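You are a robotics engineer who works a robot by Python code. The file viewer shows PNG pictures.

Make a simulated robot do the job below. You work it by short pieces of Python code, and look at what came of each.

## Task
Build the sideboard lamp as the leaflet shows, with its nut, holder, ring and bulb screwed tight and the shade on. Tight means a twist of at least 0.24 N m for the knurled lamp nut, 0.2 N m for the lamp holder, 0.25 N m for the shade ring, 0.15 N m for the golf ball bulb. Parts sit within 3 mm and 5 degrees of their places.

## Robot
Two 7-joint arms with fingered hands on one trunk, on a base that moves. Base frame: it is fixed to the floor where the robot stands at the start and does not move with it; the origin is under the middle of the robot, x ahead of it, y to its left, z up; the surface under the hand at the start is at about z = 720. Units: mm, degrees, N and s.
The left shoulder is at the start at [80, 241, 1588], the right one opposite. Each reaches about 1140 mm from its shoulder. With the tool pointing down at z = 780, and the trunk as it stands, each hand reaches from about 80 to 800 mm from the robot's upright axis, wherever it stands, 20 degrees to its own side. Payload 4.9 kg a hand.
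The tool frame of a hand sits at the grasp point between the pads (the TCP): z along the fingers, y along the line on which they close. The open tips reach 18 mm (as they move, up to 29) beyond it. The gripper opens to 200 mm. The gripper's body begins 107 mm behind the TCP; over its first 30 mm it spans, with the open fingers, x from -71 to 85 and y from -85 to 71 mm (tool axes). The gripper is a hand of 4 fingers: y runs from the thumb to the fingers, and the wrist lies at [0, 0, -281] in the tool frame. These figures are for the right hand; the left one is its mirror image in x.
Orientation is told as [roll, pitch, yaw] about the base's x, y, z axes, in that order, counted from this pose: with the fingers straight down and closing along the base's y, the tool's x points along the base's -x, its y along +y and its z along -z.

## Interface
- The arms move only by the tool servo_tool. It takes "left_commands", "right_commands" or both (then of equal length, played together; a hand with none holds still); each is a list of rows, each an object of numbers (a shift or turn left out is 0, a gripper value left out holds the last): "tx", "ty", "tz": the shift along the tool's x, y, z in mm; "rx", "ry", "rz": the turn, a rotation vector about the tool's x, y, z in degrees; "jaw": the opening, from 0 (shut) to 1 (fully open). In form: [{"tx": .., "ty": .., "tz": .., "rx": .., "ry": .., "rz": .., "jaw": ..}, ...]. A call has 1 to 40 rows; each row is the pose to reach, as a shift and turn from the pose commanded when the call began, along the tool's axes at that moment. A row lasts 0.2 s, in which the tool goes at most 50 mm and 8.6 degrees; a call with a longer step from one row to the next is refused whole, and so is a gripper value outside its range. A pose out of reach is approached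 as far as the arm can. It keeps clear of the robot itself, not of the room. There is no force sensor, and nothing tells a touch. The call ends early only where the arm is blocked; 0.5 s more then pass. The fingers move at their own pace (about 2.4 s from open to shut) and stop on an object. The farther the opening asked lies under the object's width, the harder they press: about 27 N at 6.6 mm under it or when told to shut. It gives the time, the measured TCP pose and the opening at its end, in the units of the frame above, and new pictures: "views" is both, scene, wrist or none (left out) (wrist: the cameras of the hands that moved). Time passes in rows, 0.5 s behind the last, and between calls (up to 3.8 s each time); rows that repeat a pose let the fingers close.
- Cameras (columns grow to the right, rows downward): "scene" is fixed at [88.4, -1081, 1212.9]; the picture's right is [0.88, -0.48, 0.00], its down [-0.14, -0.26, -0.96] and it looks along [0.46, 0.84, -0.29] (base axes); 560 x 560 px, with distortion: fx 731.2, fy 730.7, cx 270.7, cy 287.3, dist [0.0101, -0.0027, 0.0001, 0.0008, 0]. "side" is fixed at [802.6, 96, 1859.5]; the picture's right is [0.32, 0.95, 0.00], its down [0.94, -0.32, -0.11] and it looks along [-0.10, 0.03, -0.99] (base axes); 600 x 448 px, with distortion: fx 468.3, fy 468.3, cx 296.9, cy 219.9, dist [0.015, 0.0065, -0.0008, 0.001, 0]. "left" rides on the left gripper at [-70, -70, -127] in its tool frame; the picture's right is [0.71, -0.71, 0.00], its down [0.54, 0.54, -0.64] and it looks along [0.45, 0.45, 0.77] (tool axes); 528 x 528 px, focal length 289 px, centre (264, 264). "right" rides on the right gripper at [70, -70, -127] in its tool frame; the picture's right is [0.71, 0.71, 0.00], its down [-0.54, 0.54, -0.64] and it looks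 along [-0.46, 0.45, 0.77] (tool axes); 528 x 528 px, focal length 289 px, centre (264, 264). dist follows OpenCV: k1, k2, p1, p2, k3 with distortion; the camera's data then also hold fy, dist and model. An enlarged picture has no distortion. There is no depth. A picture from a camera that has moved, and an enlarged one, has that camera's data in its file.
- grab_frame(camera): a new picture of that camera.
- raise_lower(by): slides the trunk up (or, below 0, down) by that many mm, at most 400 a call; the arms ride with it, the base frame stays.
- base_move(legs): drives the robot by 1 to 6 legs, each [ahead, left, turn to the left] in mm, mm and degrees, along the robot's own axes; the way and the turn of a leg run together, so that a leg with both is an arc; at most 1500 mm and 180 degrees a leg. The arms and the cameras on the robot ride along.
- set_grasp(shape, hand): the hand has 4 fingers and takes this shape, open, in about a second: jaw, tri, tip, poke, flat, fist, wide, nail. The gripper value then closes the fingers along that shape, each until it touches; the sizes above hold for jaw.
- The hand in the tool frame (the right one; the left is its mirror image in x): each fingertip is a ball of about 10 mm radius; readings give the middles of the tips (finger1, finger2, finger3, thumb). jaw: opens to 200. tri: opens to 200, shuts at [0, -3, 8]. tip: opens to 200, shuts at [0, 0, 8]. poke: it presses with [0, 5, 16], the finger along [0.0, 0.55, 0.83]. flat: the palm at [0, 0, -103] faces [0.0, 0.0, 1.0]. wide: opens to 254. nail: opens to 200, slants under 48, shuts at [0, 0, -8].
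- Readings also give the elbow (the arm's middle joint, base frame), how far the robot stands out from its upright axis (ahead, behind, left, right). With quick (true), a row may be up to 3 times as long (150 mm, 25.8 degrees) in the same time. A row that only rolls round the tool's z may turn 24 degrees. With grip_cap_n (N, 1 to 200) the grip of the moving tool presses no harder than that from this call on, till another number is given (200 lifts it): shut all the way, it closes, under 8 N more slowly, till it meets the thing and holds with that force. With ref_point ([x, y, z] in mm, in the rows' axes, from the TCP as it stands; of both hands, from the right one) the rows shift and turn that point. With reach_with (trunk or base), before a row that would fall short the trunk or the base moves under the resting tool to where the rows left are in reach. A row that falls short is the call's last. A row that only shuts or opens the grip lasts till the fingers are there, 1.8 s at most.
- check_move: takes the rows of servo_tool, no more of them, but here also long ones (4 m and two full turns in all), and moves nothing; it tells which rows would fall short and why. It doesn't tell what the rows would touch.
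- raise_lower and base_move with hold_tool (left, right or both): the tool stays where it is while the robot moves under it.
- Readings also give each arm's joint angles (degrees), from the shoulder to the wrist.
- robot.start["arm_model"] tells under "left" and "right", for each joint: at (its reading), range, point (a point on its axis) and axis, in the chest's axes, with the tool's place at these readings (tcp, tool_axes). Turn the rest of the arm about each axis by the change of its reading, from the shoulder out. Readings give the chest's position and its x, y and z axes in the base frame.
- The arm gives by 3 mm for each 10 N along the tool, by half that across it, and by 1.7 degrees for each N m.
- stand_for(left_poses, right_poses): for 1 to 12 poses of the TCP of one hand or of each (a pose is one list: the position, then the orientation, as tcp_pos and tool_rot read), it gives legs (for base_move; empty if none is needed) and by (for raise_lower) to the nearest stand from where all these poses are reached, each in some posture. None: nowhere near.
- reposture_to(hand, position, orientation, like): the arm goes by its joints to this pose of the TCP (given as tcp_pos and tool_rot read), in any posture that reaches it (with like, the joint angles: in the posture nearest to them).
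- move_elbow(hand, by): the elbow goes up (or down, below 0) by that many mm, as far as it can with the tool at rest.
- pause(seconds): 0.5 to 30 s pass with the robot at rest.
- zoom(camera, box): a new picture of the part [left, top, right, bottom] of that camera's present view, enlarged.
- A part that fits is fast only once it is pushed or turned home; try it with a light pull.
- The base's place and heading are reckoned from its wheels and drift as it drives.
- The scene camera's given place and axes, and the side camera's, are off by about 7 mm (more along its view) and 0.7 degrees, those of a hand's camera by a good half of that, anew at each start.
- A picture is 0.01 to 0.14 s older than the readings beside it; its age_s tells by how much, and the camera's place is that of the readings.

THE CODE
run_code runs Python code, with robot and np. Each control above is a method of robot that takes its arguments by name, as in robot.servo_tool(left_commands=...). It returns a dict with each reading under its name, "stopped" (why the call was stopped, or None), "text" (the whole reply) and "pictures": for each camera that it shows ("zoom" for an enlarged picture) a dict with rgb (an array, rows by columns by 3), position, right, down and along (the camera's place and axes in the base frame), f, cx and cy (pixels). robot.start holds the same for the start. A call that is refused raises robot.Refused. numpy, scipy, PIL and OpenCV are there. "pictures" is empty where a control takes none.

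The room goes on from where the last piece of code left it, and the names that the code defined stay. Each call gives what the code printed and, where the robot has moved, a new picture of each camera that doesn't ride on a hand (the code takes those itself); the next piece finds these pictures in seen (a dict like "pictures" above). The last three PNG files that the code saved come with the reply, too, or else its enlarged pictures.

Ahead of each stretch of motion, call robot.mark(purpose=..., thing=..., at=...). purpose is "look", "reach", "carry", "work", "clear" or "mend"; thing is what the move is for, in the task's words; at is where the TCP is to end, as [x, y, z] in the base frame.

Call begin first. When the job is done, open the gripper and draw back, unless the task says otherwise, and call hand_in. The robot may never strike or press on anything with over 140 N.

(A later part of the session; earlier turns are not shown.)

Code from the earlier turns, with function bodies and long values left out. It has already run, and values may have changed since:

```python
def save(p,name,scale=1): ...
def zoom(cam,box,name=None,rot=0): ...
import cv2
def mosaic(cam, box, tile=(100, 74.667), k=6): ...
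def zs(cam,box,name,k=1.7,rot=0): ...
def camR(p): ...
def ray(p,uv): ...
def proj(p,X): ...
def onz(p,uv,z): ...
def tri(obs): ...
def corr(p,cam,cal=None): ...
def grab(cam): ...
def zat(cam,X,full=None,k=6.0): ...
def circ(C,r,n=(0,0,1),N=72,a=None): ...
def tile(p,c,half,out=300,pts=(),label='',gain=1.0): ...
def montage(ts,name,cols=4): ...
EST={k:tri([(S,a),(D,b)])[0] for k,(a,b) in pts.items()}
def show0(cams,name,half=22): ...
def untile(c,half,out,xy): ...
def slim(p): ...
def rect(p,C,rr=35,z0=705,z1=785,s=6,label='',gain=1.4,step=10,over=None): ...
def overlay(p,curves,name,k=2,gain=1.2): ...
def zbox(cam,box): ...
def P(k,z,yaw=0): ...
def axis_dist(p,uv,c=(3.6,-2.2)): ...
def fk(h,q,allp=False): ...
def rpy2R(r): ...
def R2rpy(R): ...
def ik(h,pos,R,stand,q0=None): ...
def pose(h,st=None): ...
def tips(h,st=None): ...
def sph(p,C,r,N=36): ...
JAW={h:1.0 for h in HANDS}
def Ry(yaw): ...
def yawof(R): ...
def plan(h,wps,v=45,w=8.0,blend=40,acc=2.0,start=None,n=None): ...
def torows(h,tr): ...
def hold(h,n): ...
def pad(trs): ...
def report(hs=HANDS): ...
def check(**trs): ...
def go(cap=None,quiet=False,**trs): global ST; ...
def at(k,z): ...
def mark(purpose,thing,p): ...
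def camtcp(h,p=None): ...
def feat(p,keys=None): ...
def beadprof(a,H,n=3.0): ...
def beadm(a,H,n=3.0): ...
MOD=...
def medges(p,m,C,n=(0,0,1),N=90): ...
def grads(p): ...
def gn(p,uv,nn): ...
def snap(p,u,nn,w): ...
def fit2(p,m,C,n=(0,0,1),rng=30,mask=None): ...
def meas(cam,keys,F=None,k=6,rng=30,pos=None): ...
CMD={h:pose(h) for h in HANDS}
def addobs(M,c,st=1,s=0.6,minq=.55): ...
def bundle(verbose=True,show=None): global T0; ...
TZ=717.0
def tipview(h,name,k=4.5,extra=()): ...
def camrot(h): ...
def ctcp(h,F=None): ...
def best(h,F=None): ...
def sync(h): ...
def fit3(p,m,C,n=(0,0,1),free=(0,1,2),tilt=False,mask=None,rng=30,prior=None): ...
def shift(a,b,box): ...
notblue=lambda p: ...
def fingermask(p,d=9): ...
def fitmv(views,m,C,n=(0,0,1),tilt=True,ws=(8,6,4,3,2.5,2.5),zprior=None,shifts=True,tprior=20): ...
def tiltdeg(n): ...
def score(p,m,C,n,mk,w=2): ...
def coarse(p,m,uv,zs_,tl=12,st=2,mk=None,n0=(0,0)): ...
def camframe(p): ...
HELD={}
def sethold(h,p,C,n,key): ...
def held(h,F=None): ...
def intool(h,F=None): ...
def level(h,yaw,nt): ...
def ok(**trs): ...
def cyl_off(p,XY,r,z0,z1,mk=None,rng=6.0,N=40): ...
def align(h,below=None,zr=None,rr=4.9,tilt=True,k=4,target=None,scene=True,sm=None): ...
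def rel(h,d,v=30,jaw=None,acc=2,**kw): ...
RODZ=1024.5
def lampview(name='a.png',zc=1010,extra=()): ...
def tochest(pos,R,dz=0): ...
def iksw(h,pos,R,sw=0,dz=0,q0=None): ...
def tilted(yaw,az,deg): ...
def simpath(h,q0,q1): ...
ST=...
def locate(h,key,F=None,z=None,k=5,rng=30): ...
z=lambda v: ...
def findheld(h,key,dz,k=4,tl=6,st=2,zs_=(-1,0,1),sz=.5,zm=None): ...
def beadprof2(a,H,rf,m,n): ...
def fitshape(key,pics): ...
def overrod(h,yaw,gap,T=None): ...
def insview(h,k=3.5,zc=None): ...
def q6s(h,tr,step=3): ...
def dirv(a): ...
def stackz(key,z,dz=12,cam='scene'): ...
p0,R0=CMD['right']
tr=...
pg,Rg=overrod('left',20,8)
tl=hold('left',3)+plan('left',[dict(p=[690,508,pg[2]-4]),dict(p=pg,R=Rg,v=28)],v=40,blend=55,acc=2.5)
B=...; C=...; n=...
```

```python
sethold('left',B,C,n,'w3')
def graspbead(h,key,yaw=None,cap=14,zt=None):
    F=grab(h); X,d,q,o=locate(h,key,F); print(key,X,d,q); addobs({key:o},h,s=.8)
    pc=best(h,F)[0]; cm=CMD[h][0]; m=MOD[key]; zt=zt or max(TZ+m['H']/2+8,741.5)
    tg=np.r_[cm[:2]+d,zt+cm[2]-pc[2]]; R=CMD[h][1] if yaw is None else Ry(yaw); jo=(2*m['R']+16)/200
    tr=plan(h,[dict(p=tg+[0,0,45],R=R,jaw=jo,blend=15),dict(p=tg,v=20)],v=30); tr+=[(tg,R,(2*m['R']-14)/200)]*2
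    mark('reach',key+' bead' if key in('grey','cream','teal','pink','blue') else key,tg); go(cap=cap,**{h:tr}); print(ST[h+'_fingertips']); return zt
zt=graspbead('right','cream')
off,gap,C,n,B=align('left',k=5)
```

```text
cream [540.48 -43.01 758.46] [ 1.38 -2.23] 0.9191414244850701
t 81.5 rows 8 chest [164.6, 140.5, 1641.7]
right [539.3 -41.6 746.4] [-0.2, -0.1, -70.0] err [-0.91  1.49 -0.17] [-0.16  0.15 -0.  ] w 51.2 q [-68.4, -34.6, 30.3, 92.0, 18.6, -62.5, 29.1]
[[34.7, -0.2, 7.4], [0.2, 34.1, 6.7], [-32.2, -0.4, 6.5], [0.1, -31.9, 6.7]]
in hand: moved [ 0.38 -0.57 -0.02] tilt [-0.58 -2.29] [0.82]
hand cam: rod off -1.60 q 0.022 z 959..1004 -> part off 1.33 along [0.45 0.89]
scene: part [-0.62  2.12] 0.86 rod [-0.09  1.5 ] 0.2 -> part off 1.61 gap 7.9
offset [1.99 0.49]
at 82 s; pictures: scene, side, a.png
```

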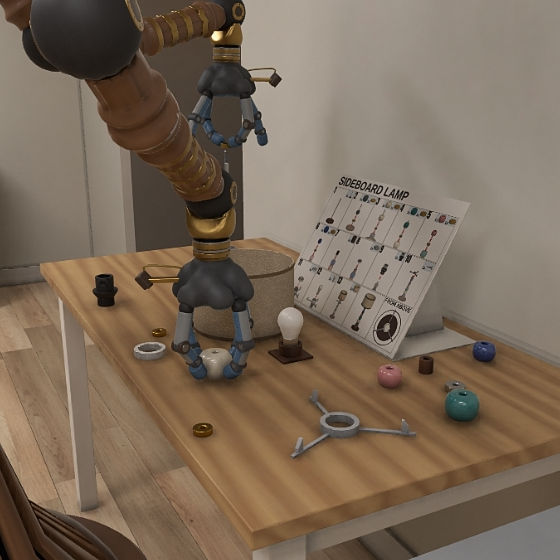

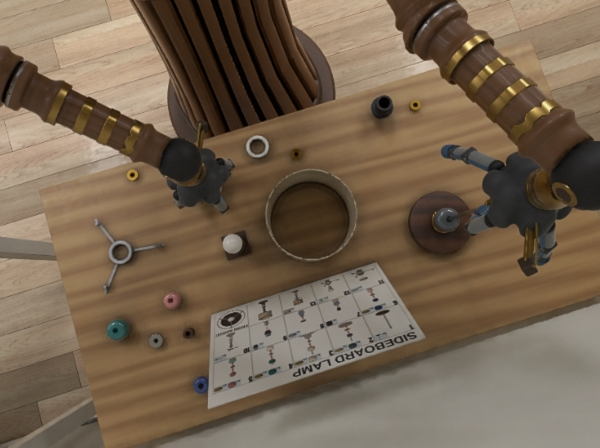

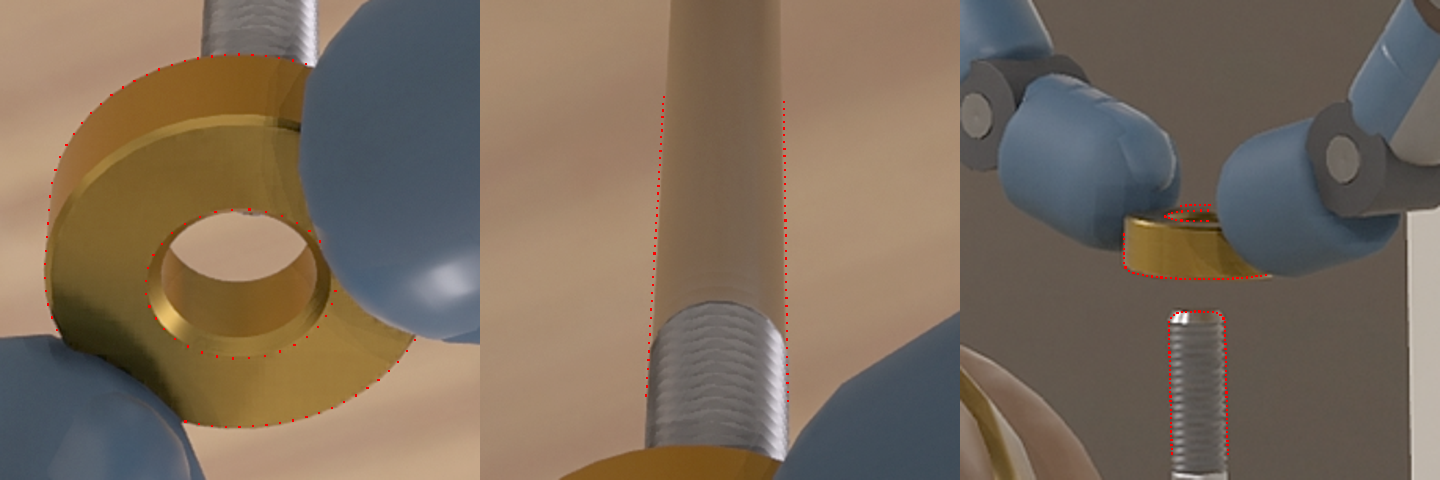

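```python
sethold('left',B,C,n,'w3')
p0,R0=CMD['left']; d=np.r_[-off,0]
tl=[(p0+d*f+[0,0,-z_],R0,0) for f,z_ in ((.8,2),(1,5),(1,9),(1,14),(1,21),(1,30))]
mark('work','brass washer',tl[-1][0]); r=go(left=tl,cap=5); insview('left',5)
B=zat('right',pose('right')[0],None,3); overlay(B,[],'b.png',1); print(ST['right_fingertips'],ST['right_grip_width'])
```

```text
t 83.2 rows 6 chest [164.7, 140.4, 1641.7]
left [ 795.8  465.3 1012.1] [1.4, 0.7, 20.2] err [-1.13 -0.12 -0.67] [-0.09  0.17  0.19] w 18.7 q [-29.5, 25.8, 29.6, 78.6, -13.9, -101.7, 94.4]
rod off in scene -6.00
[[34.7, -0.2, 7.4], [0.2, 34.1, 6.7], [-32.3, 0.1, 6.7], [0.1, -31.9, 6.7]] 51.2
at 83 s; pictures: scene, side, a.png, b.png
```

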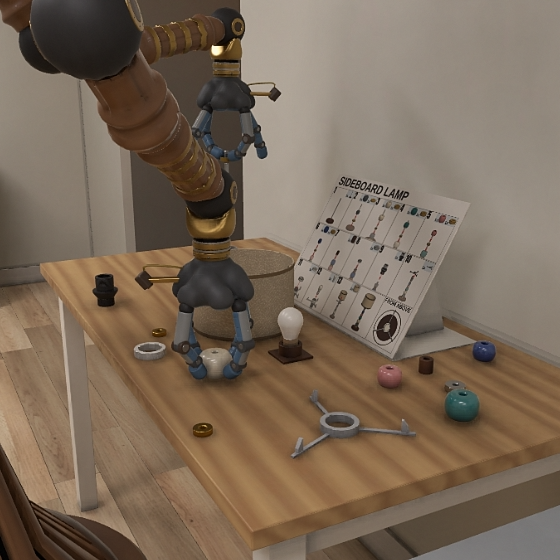

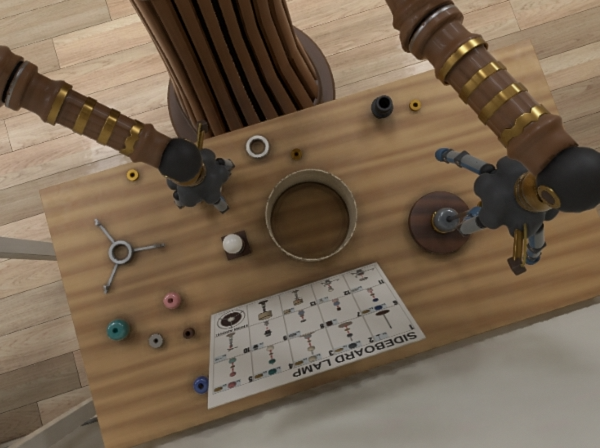

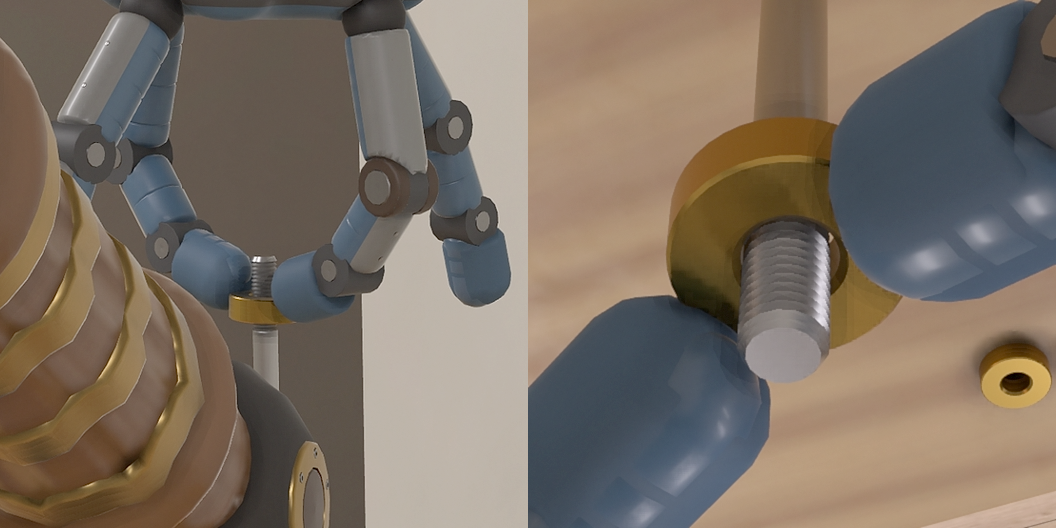

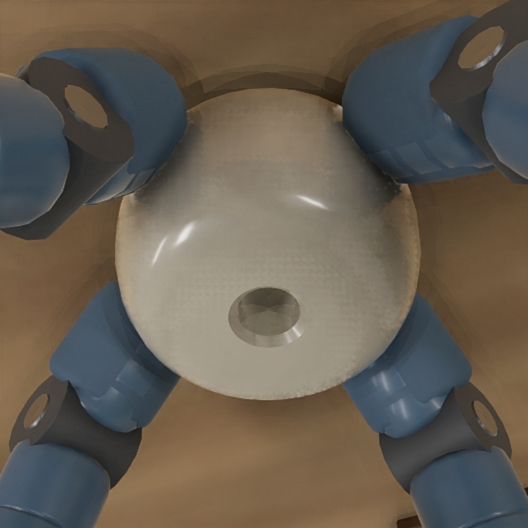

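```python
p0,R0=CMD['left']
tl=plan('left',[dict(p=[p0[0]+.4,p0[1],930.5])],v=24); tl.append((tl[-1][0],R0,.24))
mark('work','brass washer',tl[-1][0]); r=go(left=tl)
F=grab('left'); B=zat('left',at('rod',805),F,4)
uv,u,q,d=fit2(B,dict(prof=None,circ=[(13.7,0)]),at('rod',807),rng=20); X=onz(B,uv,807); print('washer at',X,q)
overlay(B,[(u,'red')] if False else [(circ(X,13.7),'red')],'a.png',1)
ts=findheld('right','cream',12.5,k=3.5); montage(ts,'b.png')
```

```text
t 85.9 rows 7 chest [164.6, 140.4, 1641.7]
left [796.2 464.2 929.9] [1.4, 0.6, 20.2] err [-1.13 -1.22 -0.6 ] [-0.05  0.07  0.19] w 48.2 q [-28.1, 25.4, 29.7, 67.5, -13.5, -90.6, 95.6]
washer at [798.35 464.3  807.  ] 0.8517742656507699
right cream top in tool [  0.19   1.38 -12.67] tilt [-0.11  0.45] [0.93]
  scene shift mm [-2.36  0.53] 0.71
at 86 s; pictures: scene, side, a.png, b.png
```

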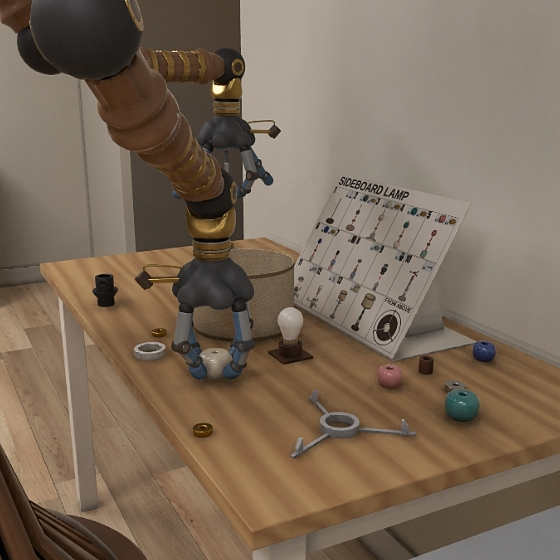

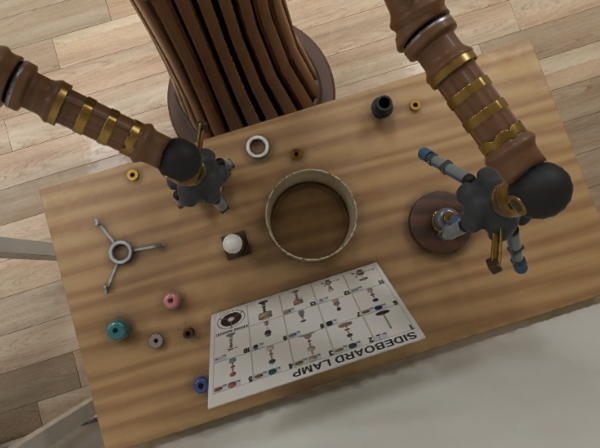

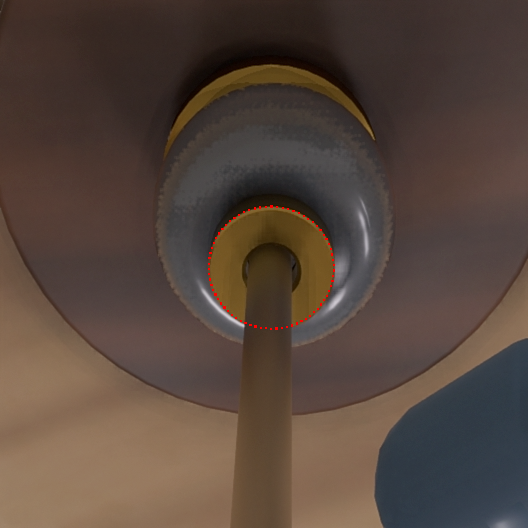

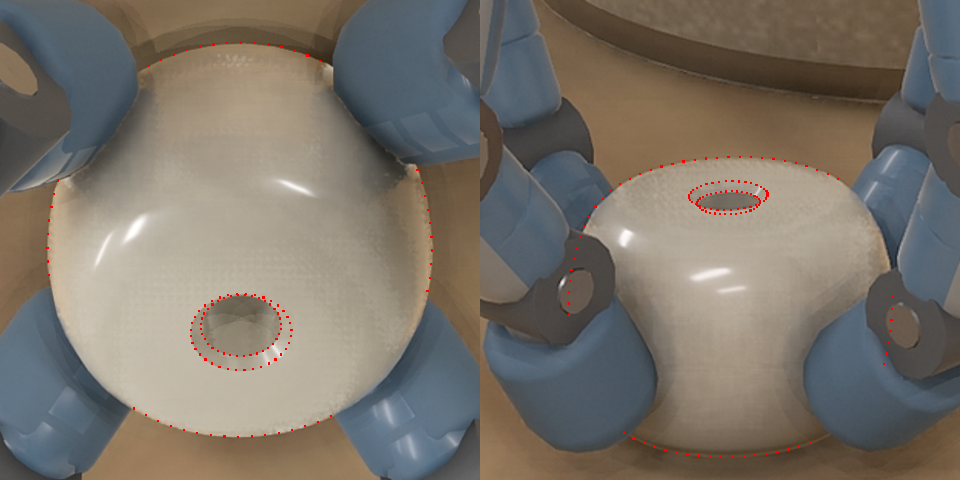

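```python
def overrod(h,yaw,gap,T=None,f=1.0):
    ct,nt=intool(h); nt=np.r_[nt[:2]*f,nt[2]]; Rg=level(h,yaw,nt/np.linalg.norm(nt)); T=np.r_[EST['rod'][:2],RODZ] if T is None else T
    return T+[0,0,MOD[HELD[h]['key']]['H']+gap]-Rg@ct,Rg
p0,R0=CMD['left']
tl=plan('left',[dict(p=p0+dirv(155)*15+[0,0,14],v=22,blend=10),dict(p=p0+dirv(155)*165+[0,0,14],yaw=20),dict(p=at('w4',850),yaw=37,jaw=.19),dict(p=at('w4',752),v=28)],v=45,blend=40)
pg,Rg=overrod('right',-70,10,f=.4); pg+=[.6,-1.5,0]
p0,R0=CMD['right']
tr=plan('right',[dict(p=p0+[3,0,95],v=30),dict(p=[660,60,960]),dict(p=pg+[-15,-130,-2]),dict(p=pg,R=Rg,v=30)],v=46,acc=2.5,blend=60)
q6s('right',tr);q6s('left',tl)
if ok(left=tl,right=tr):
    mark('carry','cream bead (right hand); left hand reaches for a washer',pg); r=go(left=tl,right=tr); print(ST['left_elbow'],ST['right_elbow'])
    off,gap,C,n,B=align('right',k=3.5)
```

```text
right q6 [-71, -81, -96, -106, -109, -107, -101, -99]
left q6 [-92, -98, -95, -84, -74, -73]
t 92.0 rows 21 chest [164.8, 145.5, 1641.5]
left [500.4 505.5 752.8] [0.0, 0.1, 37.0] err [ 1.23 -2.99  0.8 ] [-0.06  0.08  0.  ] w 37.5 q [-31.9, -12.4, 26.0, 83.9, 5.6, -72.6, 116.4]
right [ 797.3  463.9 1064.6] [0.0, 0.0, -69.9] err [-1.63  0.44  0.68] [-0.02  0.18  0.1 ] w 50.4 q [-57.8, 48.0, 55.8, 61.6, -38.0, -92.6, 6.4]
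[121.4, 426.1, 1197.8] [435.0, 253.5, 1359.0]
in hand: moved [-0.21 -0.17 -0.01] tilt [-0.01 -0.16] [0.91]
hand cam: rod off 1.00 q 0.016 z 916..961 -> part off 0.28 along [-0.39 -0.92]
scene: part [-0.64 -1.28] 0.74 rod [-0.06  1.11] -0.3 -> part off -0.29 gap 10.7
offset [-0.38 -0.14]
at 92 s; pictures: scene, side, a.png
```

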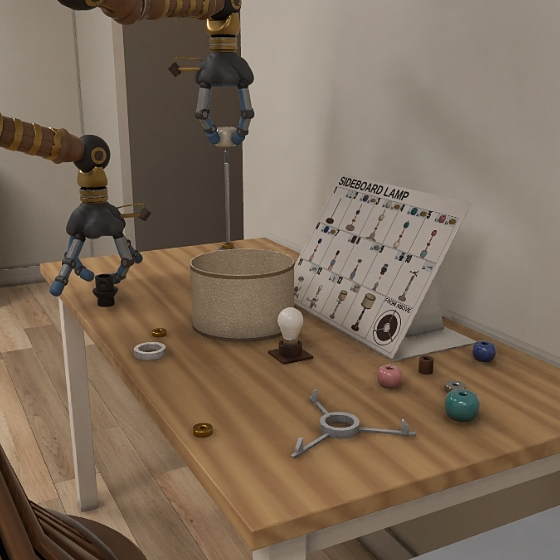

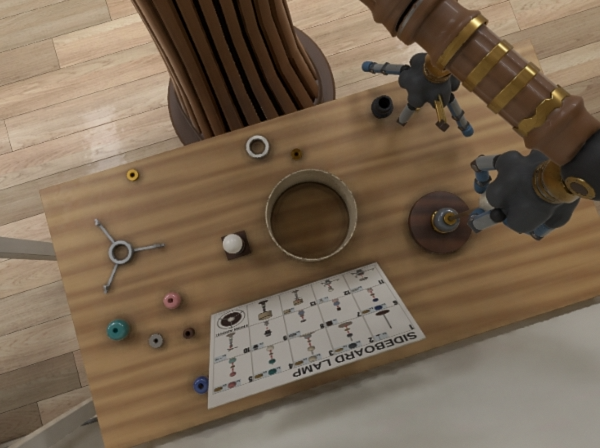

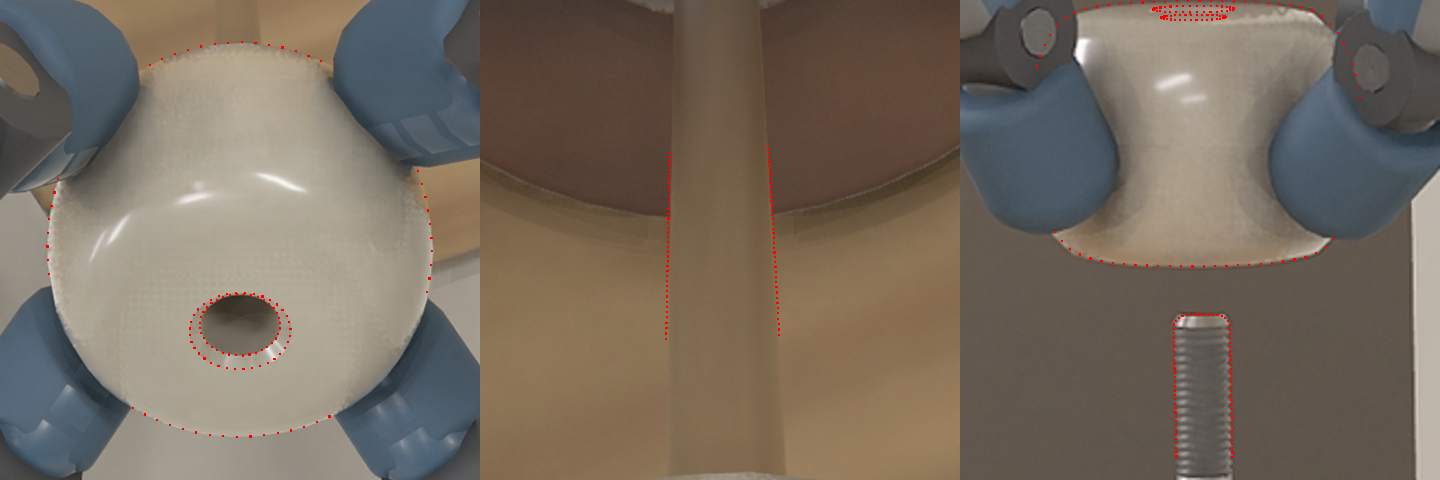

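```python
def washer_down(h,key):
    F=grab(h); X,d,q,o=locate(h,key,F,z=726); print(key,X,d,q)
    p0,R0=CMD[h]; zoff=p0[2]-best(h,F)[0][2]; zoff=np.clip(zoff,-1.5,1.5)*.6; p1=p0+np.r_[d,0]
    return [(np.r_[p1[:2],v+zoff],R0,.19) for v in (746,737,730,725.5)]
def thread(h,off,gap,zend,v=22,jopen=None):
    p0,R0=CMD[h]; j=JAW[h]; d=np.r_[-np.array(off),0]; g=gap
    zs_=[g*.3,g*.7,g+1,g+6,g+14]; tr=[(p0+d*f+[0,0,-z_],R0,j) for f,z_ in zip((.7,1,1,1,1),zs_)]
    z_=tr[-1][0][2]; st=11
    while z_-zend>1e-6:
        st=min(st+4,v,max((z_-zend)*.55,5)); z_=max(z_-st,zend); tr.append((np.r_[tr[4][0][:2],z_],R0,j))
    if jopen: tr.append((tr[-1][0],R0,jopen))
    return tr
tl=washer_down('left','w4'); tr=thread('right',off,gap,929.5,jopen=.39); print([round(t[0][2]) for t in tr])
mark('work','cream bead',tr[-1][0]); r=go(left=tl,right=tr)
stackz('cream',850).save('b.png')
B=zat('left',at('w4',726),None,4); overlay(B,[],'a.png',1)
```

```text
w4 [501.22 510.99 726.  ] [2.06 5.69] 0.9047619047619048
[1061, 1056, 1052, 1047, 1039, 1024, 1005, 983, 961, 944, 936, 931, 930, 930]
t 96.3 rows 14 chest [164.9, 145.3, 1641.5]
left [501.3 512.4 724.4] [-0.1, 0.0, 37.1] err [ 0.06 -1.79 -0.52] [-0.08 -0.06  0.1 ] w 37.5 q [-31.2, -10.0, 27.3, 77.6, 4.8, -68.6, 114.0]
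right [797.6 464.2 929.2] [0.0, -0.1, -69.9] err [-1.71  0.6  -0.3 ] [-0.11  0.15  0.1 ] w 78.2 q [-47.9, 47.6, 53.0, 36.5, -37.9, -73.6, 13.6]
at 96 s; pictures: scene, side, b.png, a.png
```

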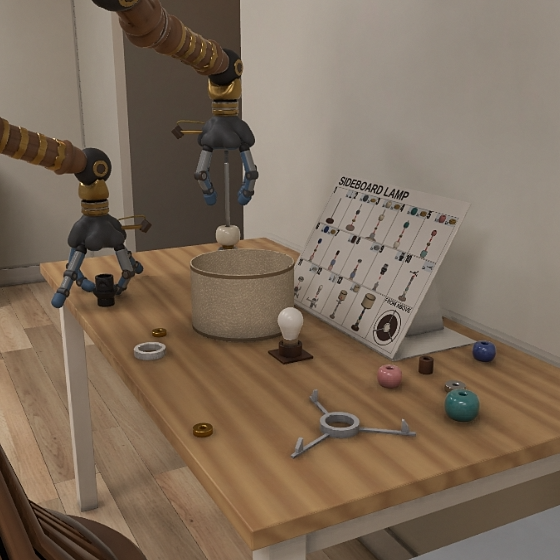

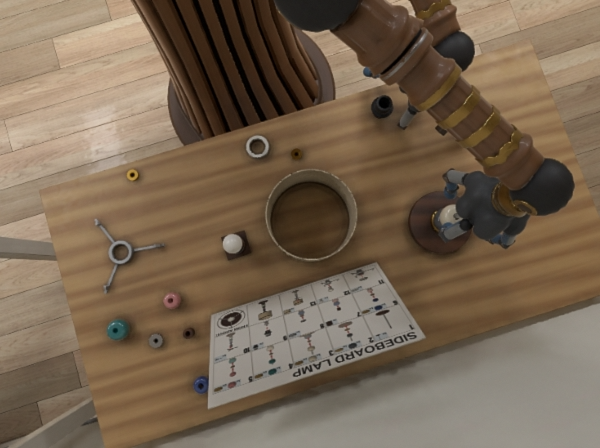

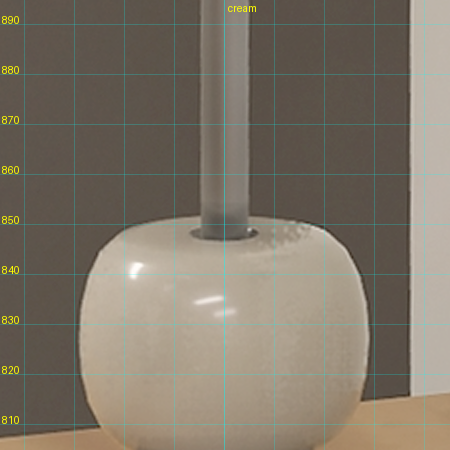

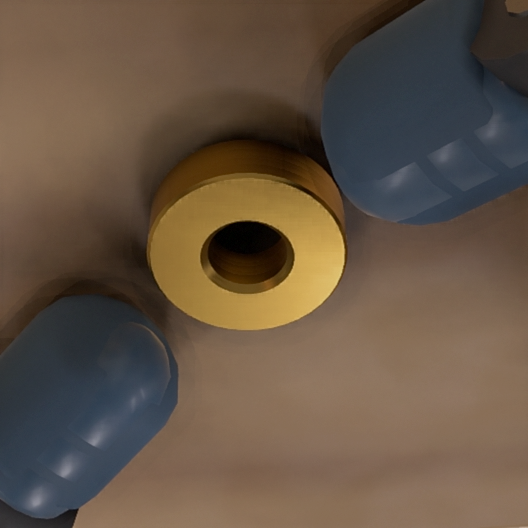

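```python
def washer_up(h,key):
    p0,R0=CMD[h]; mark('reach','brass washer',p0)
    go(cap=5,quiet=True,**{h:[(p0,R0,0)]*2})
    mark('carry','brass washer',p0+[0,0,30]); go(cap=5,**{h:[(p0+[0,0,v],R0,0) for v in (6,14,22,30)]}); print(ST[h+'_fingertips'])
    ts=findheld(h,key,-1.5,k=5); montage(ts,'b.png')
washer_up('left','w4')
```

```text
t 99.3 rows 4 chest [164.9, 145.4, 1641.5]
left [501.6 513.8 754.5] [-0.1, 0.0, 37.0] err [ 0.36 -0.39 -0.42] [-0.08 -0.06  0.  ] w 19.1 q [-30.8, -11.7, 26.3, 83.8, 5.3, -73.1, 115.1]
[[-119.1, -0.1, 4.3], [0.0, 18.5, -8.1], [123.6, -0.1, 3.2], [0.6, -19.2, -8.2]]
left w4 top in tool [ 1.71 -0.32  1.52] tilt [ 0.51 -1.74] [0.94]
  scene shift mm [ 6.08 -4.04] 0.66
at 99 s; pictures: scene, side, b.png
```

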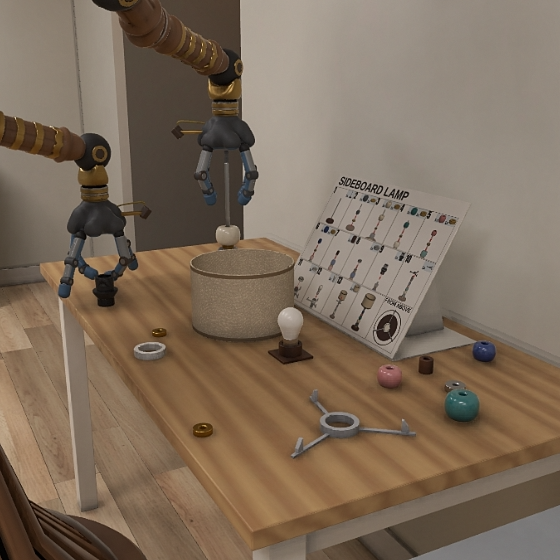

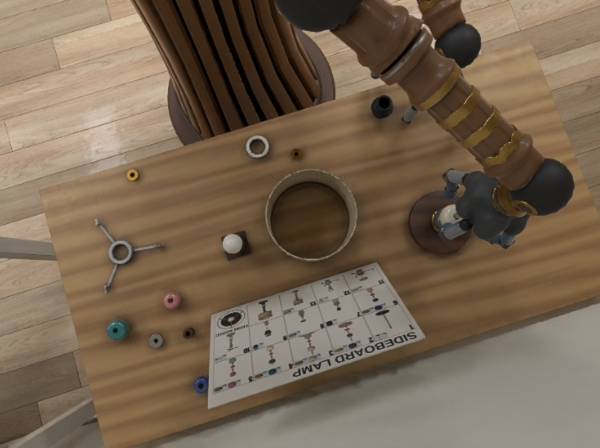

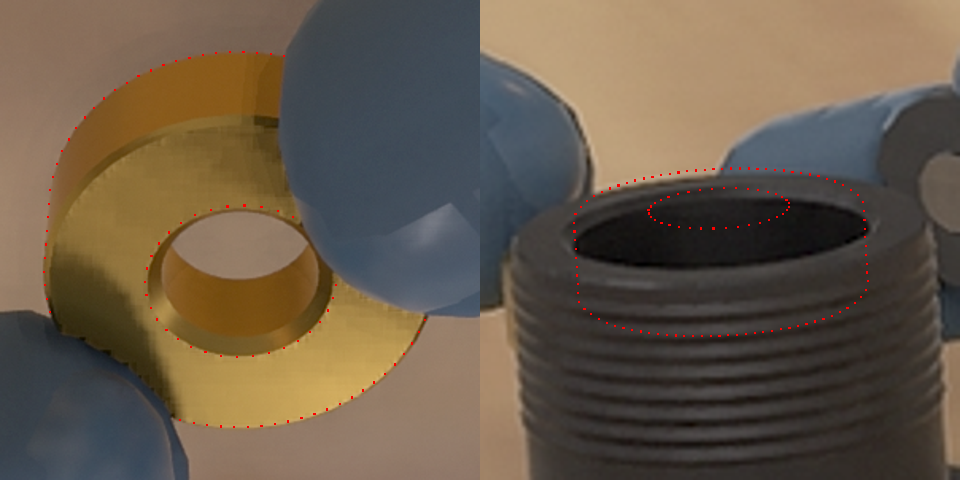

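```python
p0,R0=CMD['right']
tr=plan('right',[dict(p=p0+dirv(245)*15+[0,0,12],v=25,blend=10),dict(p=p0+dirv(245)*150+[0,0,12],yaw=-70),dict(p=[775,-250,905],jaw=.35),dict(p=at('teal',815),v=32)],v=49,blend=70)
pg,Rg=overrod('left',20,9,f=.5); p0,R0=CMD['left']
tl=plan('left',[dict(p=p0+[10,0,90],v=28),dict(p=[690,490,pg[2]-4],yaw=22),dict(p=pg,R=Rg,v=28)],v=40,blend=55,acc=2.5)
q6s('right',tr);q6s('left',tl)
if ok(left=tl,right=tr):
    mark('carry','brass washer (left hand); right hand reaches for the teal bead',pg); r=go(left=tl,right=tr); print(ST['left_elbow'],ST['right_elbow'])
    off,gap,C,n,B=align('left',k=5)
```

```text
right q6 [-79, -93, -97, -98, -96, -94, -86, -78, -78]
left q6 [-75, -84, -96, -107, -110, -106, -106]
t 104.9 rows 22 chest [166.6, 141.3, 1643.4]
left [ 800.   466.4 1043.9] [-1.0, 0.3, 20.2] err [-1.01 -0.12 -0.1 ] [-0.14 -0.    0.2 ] w 19.0 q [-28.0, 25.7, 28.1, 82.9, -11.0, -105.5, 94.1]
right [ 794.1 -349.   813. ] [0.0, 0.0, -69.9] err [ 0.92  0.48 -2.  ] [0.  0.  0.1] w 70.2 q [5.1, 28.2, 71.6, 60.8, -27.8, -72.4, -70.1]
[399.2, 364.7, 1254.0] [527.2, -67.8, 1253.6]
in hand: moved [ 0.42  0.16 -0.01] tilt [-0.89  1.37] [0.83]
hand cam: rod off -2.15 q 0.023 z 958..1003 -> part off -0.92 along [0.43 0.9 ]
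scene: part [-0.72 -0.49] 0.77 rod [0.04 1.45] -0.25 -> part off -0.28 gap 8.8
offset [-0.63 -0.72]
at 105 s; pictures: scene, side, a.png
```

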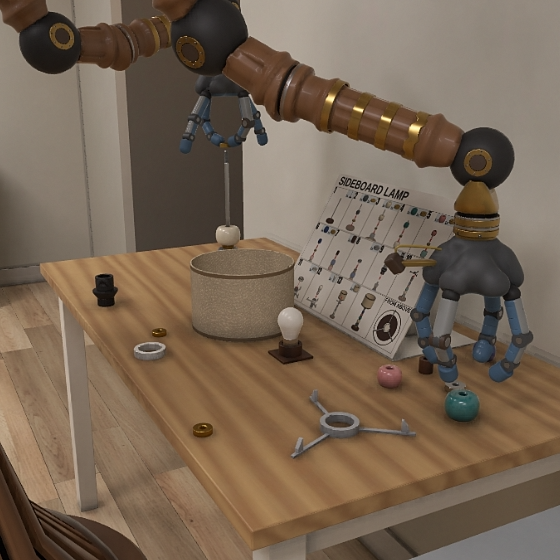

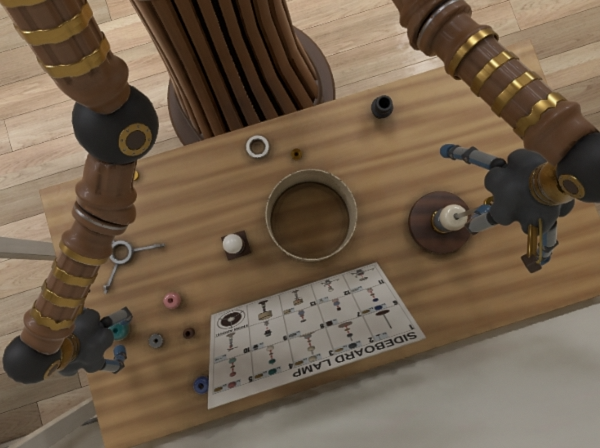

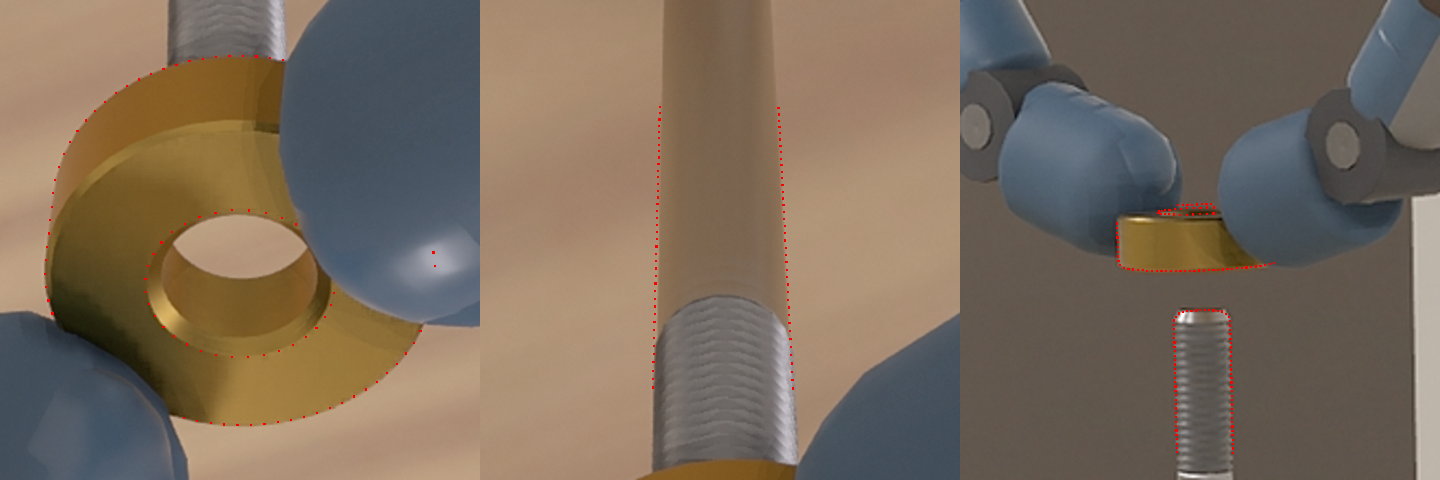

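```python
def bead_down(h,key,zt=None,yaw=None):
    F=grab(h); X,d,q,o=locate(h,key,F); print(key,X,d,q); addobs({key:o},h,s=.8)
    pc=best(h,F)[0]; cm=CMD[h][0]; m=MOD[key]; zt=zt or max(TZ+m['H']/2+8,742.5)
    tg=np.r_[cm[:2]+d,zt+.6*(cm[2]-pc[2])]; R=CMD[h][1] if yaw is None else Ry(yaw); jo=(2*m['R']+14)/200
    return plan(h,[dict(p=tg+[0,0,42],R=R,jaw=jo,blend=15),dict(p=tg,v=18)],v=26)
def closeon(h,key,cap=14,under=14,name=None):
    p,R=CMD[h]; mark('reach',name or key+' bead',p); go(cap=cap,**{h:[(p,R,(2*MOD[key]['R']-under)/200)]*2}); print(ST[h+'_fingertips'])
tr=bead_down('right','teal'); tl=thread('left',off,gap,930.5,jopen=.24)
mark('work','brass washer',tl[-1][0]); r=go(left=tl,right=tr)
closeon('right','teal')
stackz('washer',860).save('a.png')
ts=findheld('right','teal',754-743.5,k=4); montage(ts,'b.png')
```

```text
teal [ 794.73 -349.77  753.64] [0.36 0.09] 1.0
t 108.8 rows 13 chest [166.8, 140.9, 1643.4]
left [801.5 466.3 931.1] [-1.0, 0.3, 20.2] err [-0.14 -0.94  0.6 ] [-0.14 -0.    0.2 ] w 46.7 q [-26.2, 25.1, 28.3, 67.8, -10.4, -90.2, 94.9]
right [ 793.7 -348.8  744.8] [0.0, 0.1, -69.9] err [ 0.16  0.59 -0.17] [0.09 0.03 0.1 ] w 62.3 q [17.0, 30.7, 67.1, 42.1, -32.7, -59.6, -67.5]
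t 110.6 rows 2 chest [166.9, 140.8, 1643.4]
right [ 793.5 -349.   744.3] [0.0, 0.0, -69.9] err [-0.04  0.39 -0.67] [0.  0.  0.1] w 47.3 q [16.7, 30.6, 67.2, 42.6, -32.5, -59.8, -67.5]
[[31.3, 0.4, 8.4], [1.0, 32.1, 6.8], [-32.3, -0.1, 6.8], [0.5, -31.0, 6.5]]
right teal top in tool [  0.47  -1.93 -11.65] tilt [ 4.19 -4.95] [1.0]
  scene shift mm [-1.22  1.31] 0.61
at 111 s; pictures: scene, side, a.png, b.png
```

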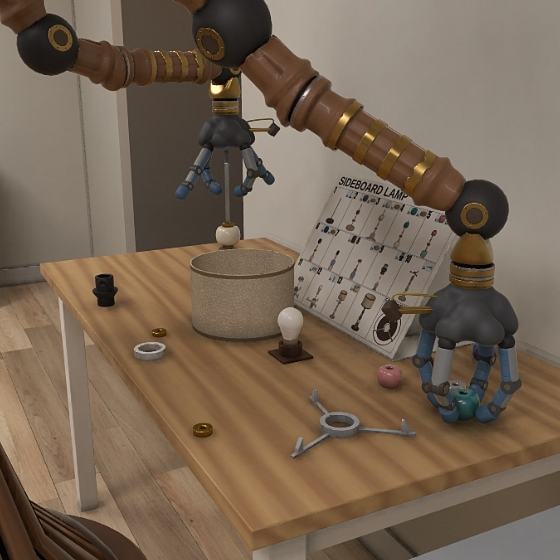

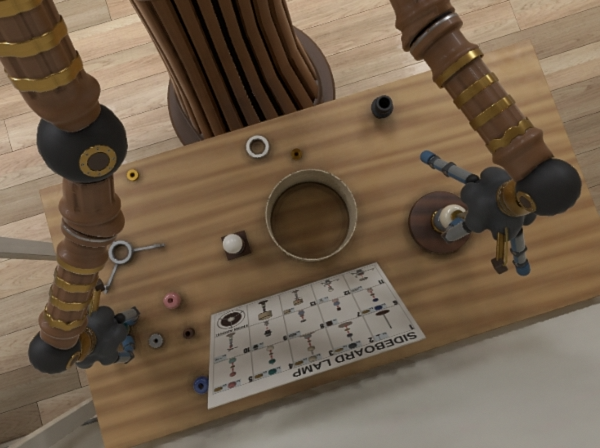

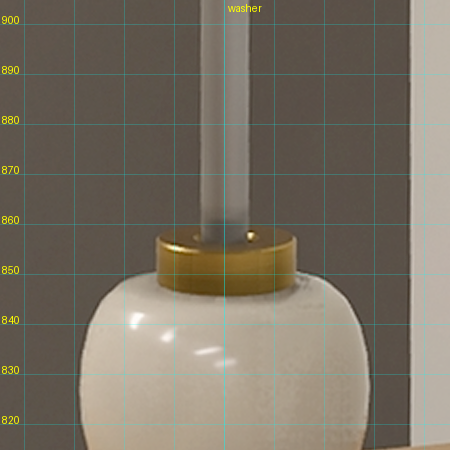

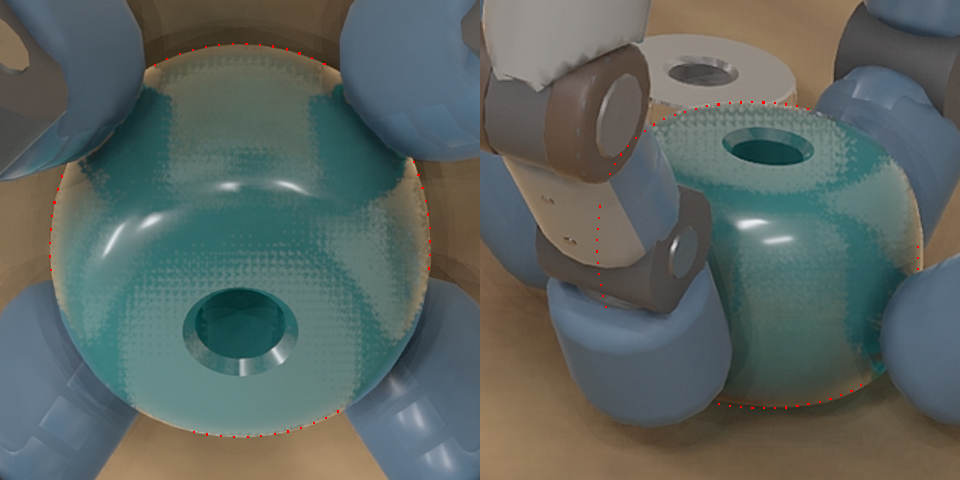

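```python
def fingermask(p,d=9):
    a=cv2.GaussianBlur(p['rgb'].astype(np.float32),(0,0),1.5)+1; b=(a[...,2]>a[...,1]*1.06)&(a[...,2]<a[...,1]*1.55)&(a[...,1]>a[...,0]*1.08)
    b=cv2.morphologyEx(b.astype(np.uint8),cv2.MORPH_OPEN,np.ones((7,7),np.uint8))
    b=cv2.dilate(b,cv2.getStructuringElement(cv2.MORPH_ELLIPSE,(d,d)))>0; H,W=b.shape
    return lambda u:(~b[np.clip(u[:,1].round().astype(int),0,H-1),np.clip(u[:,0].round().astype(int),0,W-1)])&(u[:,0]>3)&(u[:,1]>3)&(u[:,0]<W-4)&(u[:,1]<H-4)
ts=findheld('right','teal',754-744.3,k=4); montage(ts,'b.png')
p0,R0=CMD['left']
tl=plan('left',[dict(p=p0+dirv(245)*15+[0,0,12],v=22,blend=10),dict(p=p0+dirv(245)*110+[0,0,12],yaw=20),dict(p=at('w1',885),yaw=-56.5,jaw=.19)],v=42,blend=40)
q6s('left',tl)
if ok(left=tl):
    mark('reach','brass washer',tl[-1][0]); r=go(left=tl); print(ST['left_elbow'],ST['right_elbow'],ST['left_fingertips'])
    FL=grab('left'); X,d,q,o=locate('left','w1',FL,z=726); print(X,d,q,ctcp('left',FL)[0])
    overlay(FL,[(circ(EST['shade'],101.5),'red')],'a.png',1.3)
```

```text
right teal top in tool [ -1.1   -0.16 -11.62] tilt [ 0.11 -0.16] [0.96]
  scene shift mm [-1.12  0.91] 0.8
left q6 [-91, -95, -96, -95, -93, -92]
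t 114.1 rows 15 chest [165.0, 139.6, 1643.0]
left [523.8 187.5 886.1] [-0.1, -0.1, -56.4] err [ 0.4  -1.05  1.1 ] [-0.14  0.03  0.1 ] w 37.8 q [-53.3, -6.7, 6.5, 98.8, 0.9, -92.0, 65.0]
[169.5, 404.3, 1192.5] [543.3, -113.0, 1265.4] [[-146.7, -1.0, -13.4], [0.4, 28.8, -7.8], [146.3, 0.7, -12.9], [0.3, -29.5, -7.9]]
[522.41 188.82 726.  ] [-0.24  0.51] 0.9376146426278342 [522.65 188.3  886.11]
at 114 s; pictures: scene, side, b.png, a.png
```

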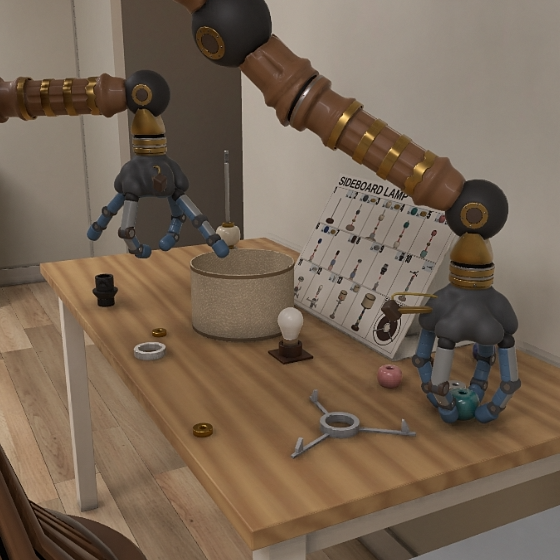

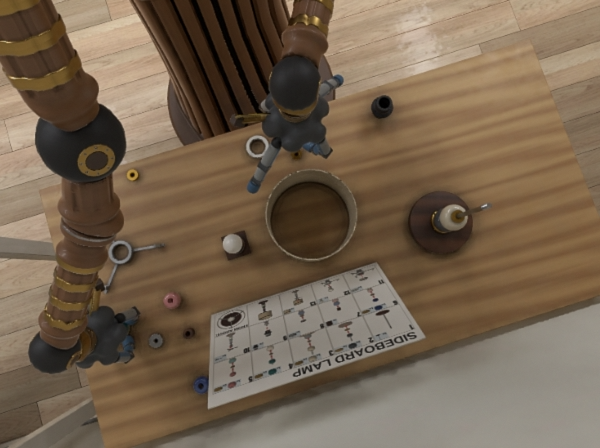

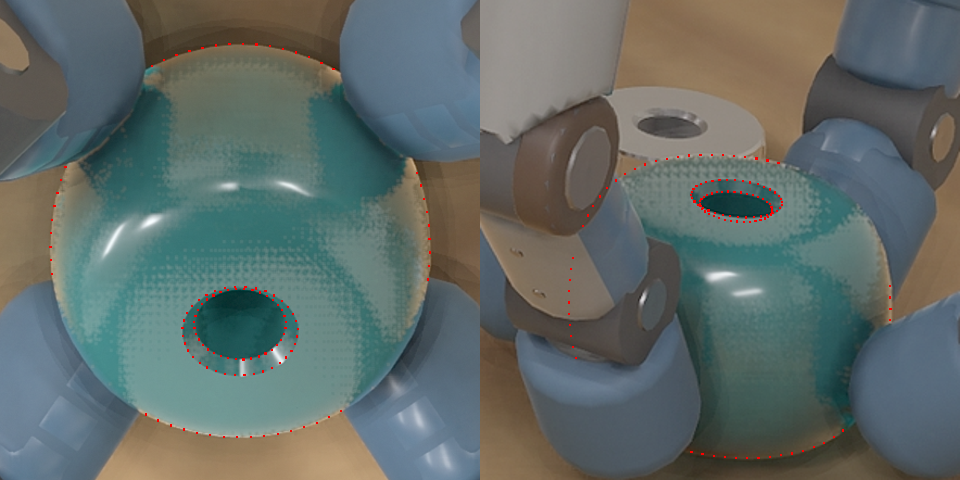

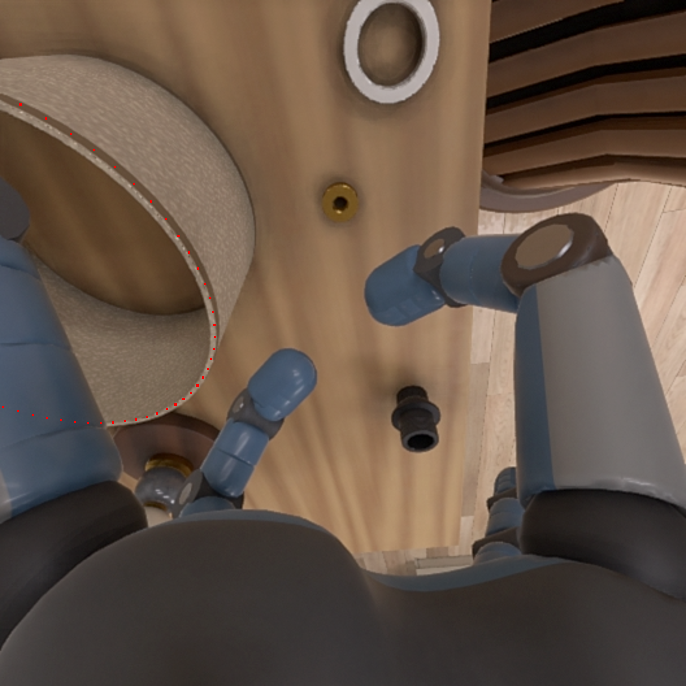

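```python
addobs({'w1':o},'left',s=.8)
p0,R0=CMD['left']; tl=plan('left',[dict(p=np.r_[p0[:2]+d,752])],v=25)
pg,Rg=overrod('right',-70,10,f=.4); pg+=[.9,-1.4,0]; p0,R0=CMD['right']
tr=plan('right',[dict(p=p0+[-3,5,100],v=30),dict(p=[790,-120,940]),dict(p=pg+[-5,-130,-2]),dict(p=pg,R=Rg,v=30)],v=49,acc=2.5,blend=70)
q6s('right',tr)
if ok(left=tl,right=tr):
    mark('carry','teal bead (right hand); left hand reaches for a washer',pg); r=go(left=tl,right=tr); print(ST['left_elbow'],ST['right_elbow'])
    off,gap,C,n,B=align('right',k=4)
```

```text
right q6 [-65, -80, -92, -100, -104, -107, -107, -102, -98, -98]
t 120.4 rows 25 chest [164.5, 144.2, 1641.9]
left [524.1 187.3 751.8] [-0.2, -0.2, -56.3] err [ 0.94 -1.76 -0.2 ] [-0.28  0.06  0.2 ] w 37.8 q [-52.0, -2.4, 5.5, 75.5, 0.3, -73.0, 64.7]
right [ 798.6  465.3 1059.7] [0.0, 0.0, -69.9] err [-1.57 -0.   -0.19] [-0.02 -0.07  0.1 ] w 46.8 q [-60.1, 51.8, 65.1, 60.2, -45.5, -88.6, 3.5]
[196.1, 381.2, 1194.5] [428.7, 270.2, 1378.2]
in hand: moved [ 0.87 -0.43 -1.15] tilt [0.82 0.3 ] [0.9]
hand cam: rod off 1.45 q 0.010 z 928..973 -> part off 0.20 along [-0.4  -0.92]
scene: part [-3.27 -1.44] 0.69 rod [-0.01  1.25] -0.3 -> part off -0.30 gap 8.5
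offset [-0.36 -0.06]
at 120 s; pictures: scene, side, a.png
```

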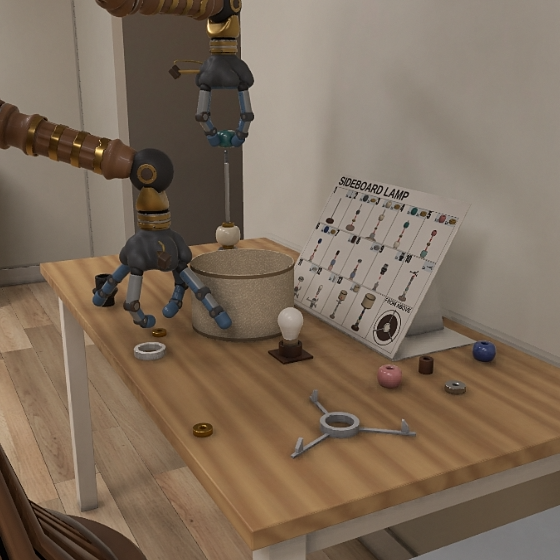

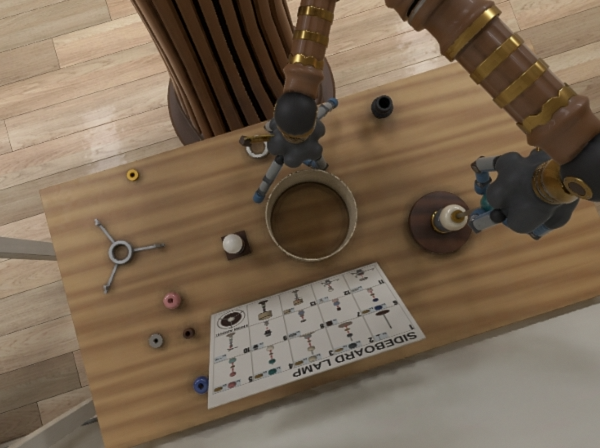

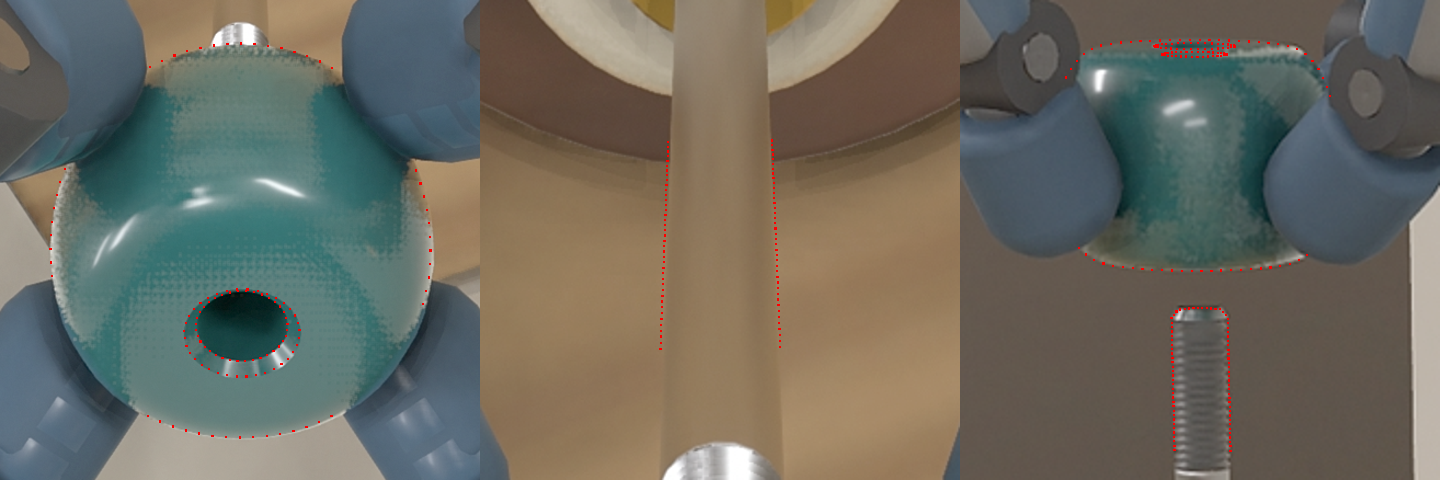

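```python
tl=washer_down('left','w1'); tr=thread('right',off,gap,929.5,jopen=.35)
mark('work','teal bead',tr[-1][0]); r=go(left=tl,right=tr)
stackz('teal',890).save('a.png')
if not r['stopped']: washer_up('left','w1')
```

```text
w1 [523.79 187.31 726.  ] [-1.16  1.03] 0.889325448980817
t 124.4 rows 14 chest [164.5, 144.1, 1641.9]
left [520.7 189.  726.7] [-0.2, -0.2, -56.3] err [-1.3  -1.09  1.03] [-0.28  0.06  0.2 ] w 37.8 q [-51.8, -1.3, 5.3, 70.5, 0.2, -69.1, 64.7]
right [800.3 466.5 927.9] [0.0, 0.0, -69.9] err [-0.24  1.14 -1.6 ] [-0.02 -0.07  0.1 ] w 69.1 q [-48.8, 50.2, 61.6, 34.7, -45.6, -71.2, 12.3]
t 127.4 rows 4 chest [164.5, 144.1, 1641.9]
left [521.7 188.1 755.9] [-0.2, -0.2, -56.3] err [-0.3  -1.99  0.23] [-0.28  0.06  0.2 ] w 18.5 q [-51.5, -3.0, 5.0, 76.6, 0.4, -73.5, 64.6]
[[-122.2, 0.8, 2.6], [0.3, 20.1, -8.0], [122.0, 0.8, 4.1], [-0.2, -18.4, -7.9]]
left w1 top in tool [-0.08  0.94  3.12] tilt [-0.75 -0.76] [0.83]
  scene shift mm [-0.14 -0.36] 0.96
at 127 s; pictures: scene, side, a.png, b.png
```

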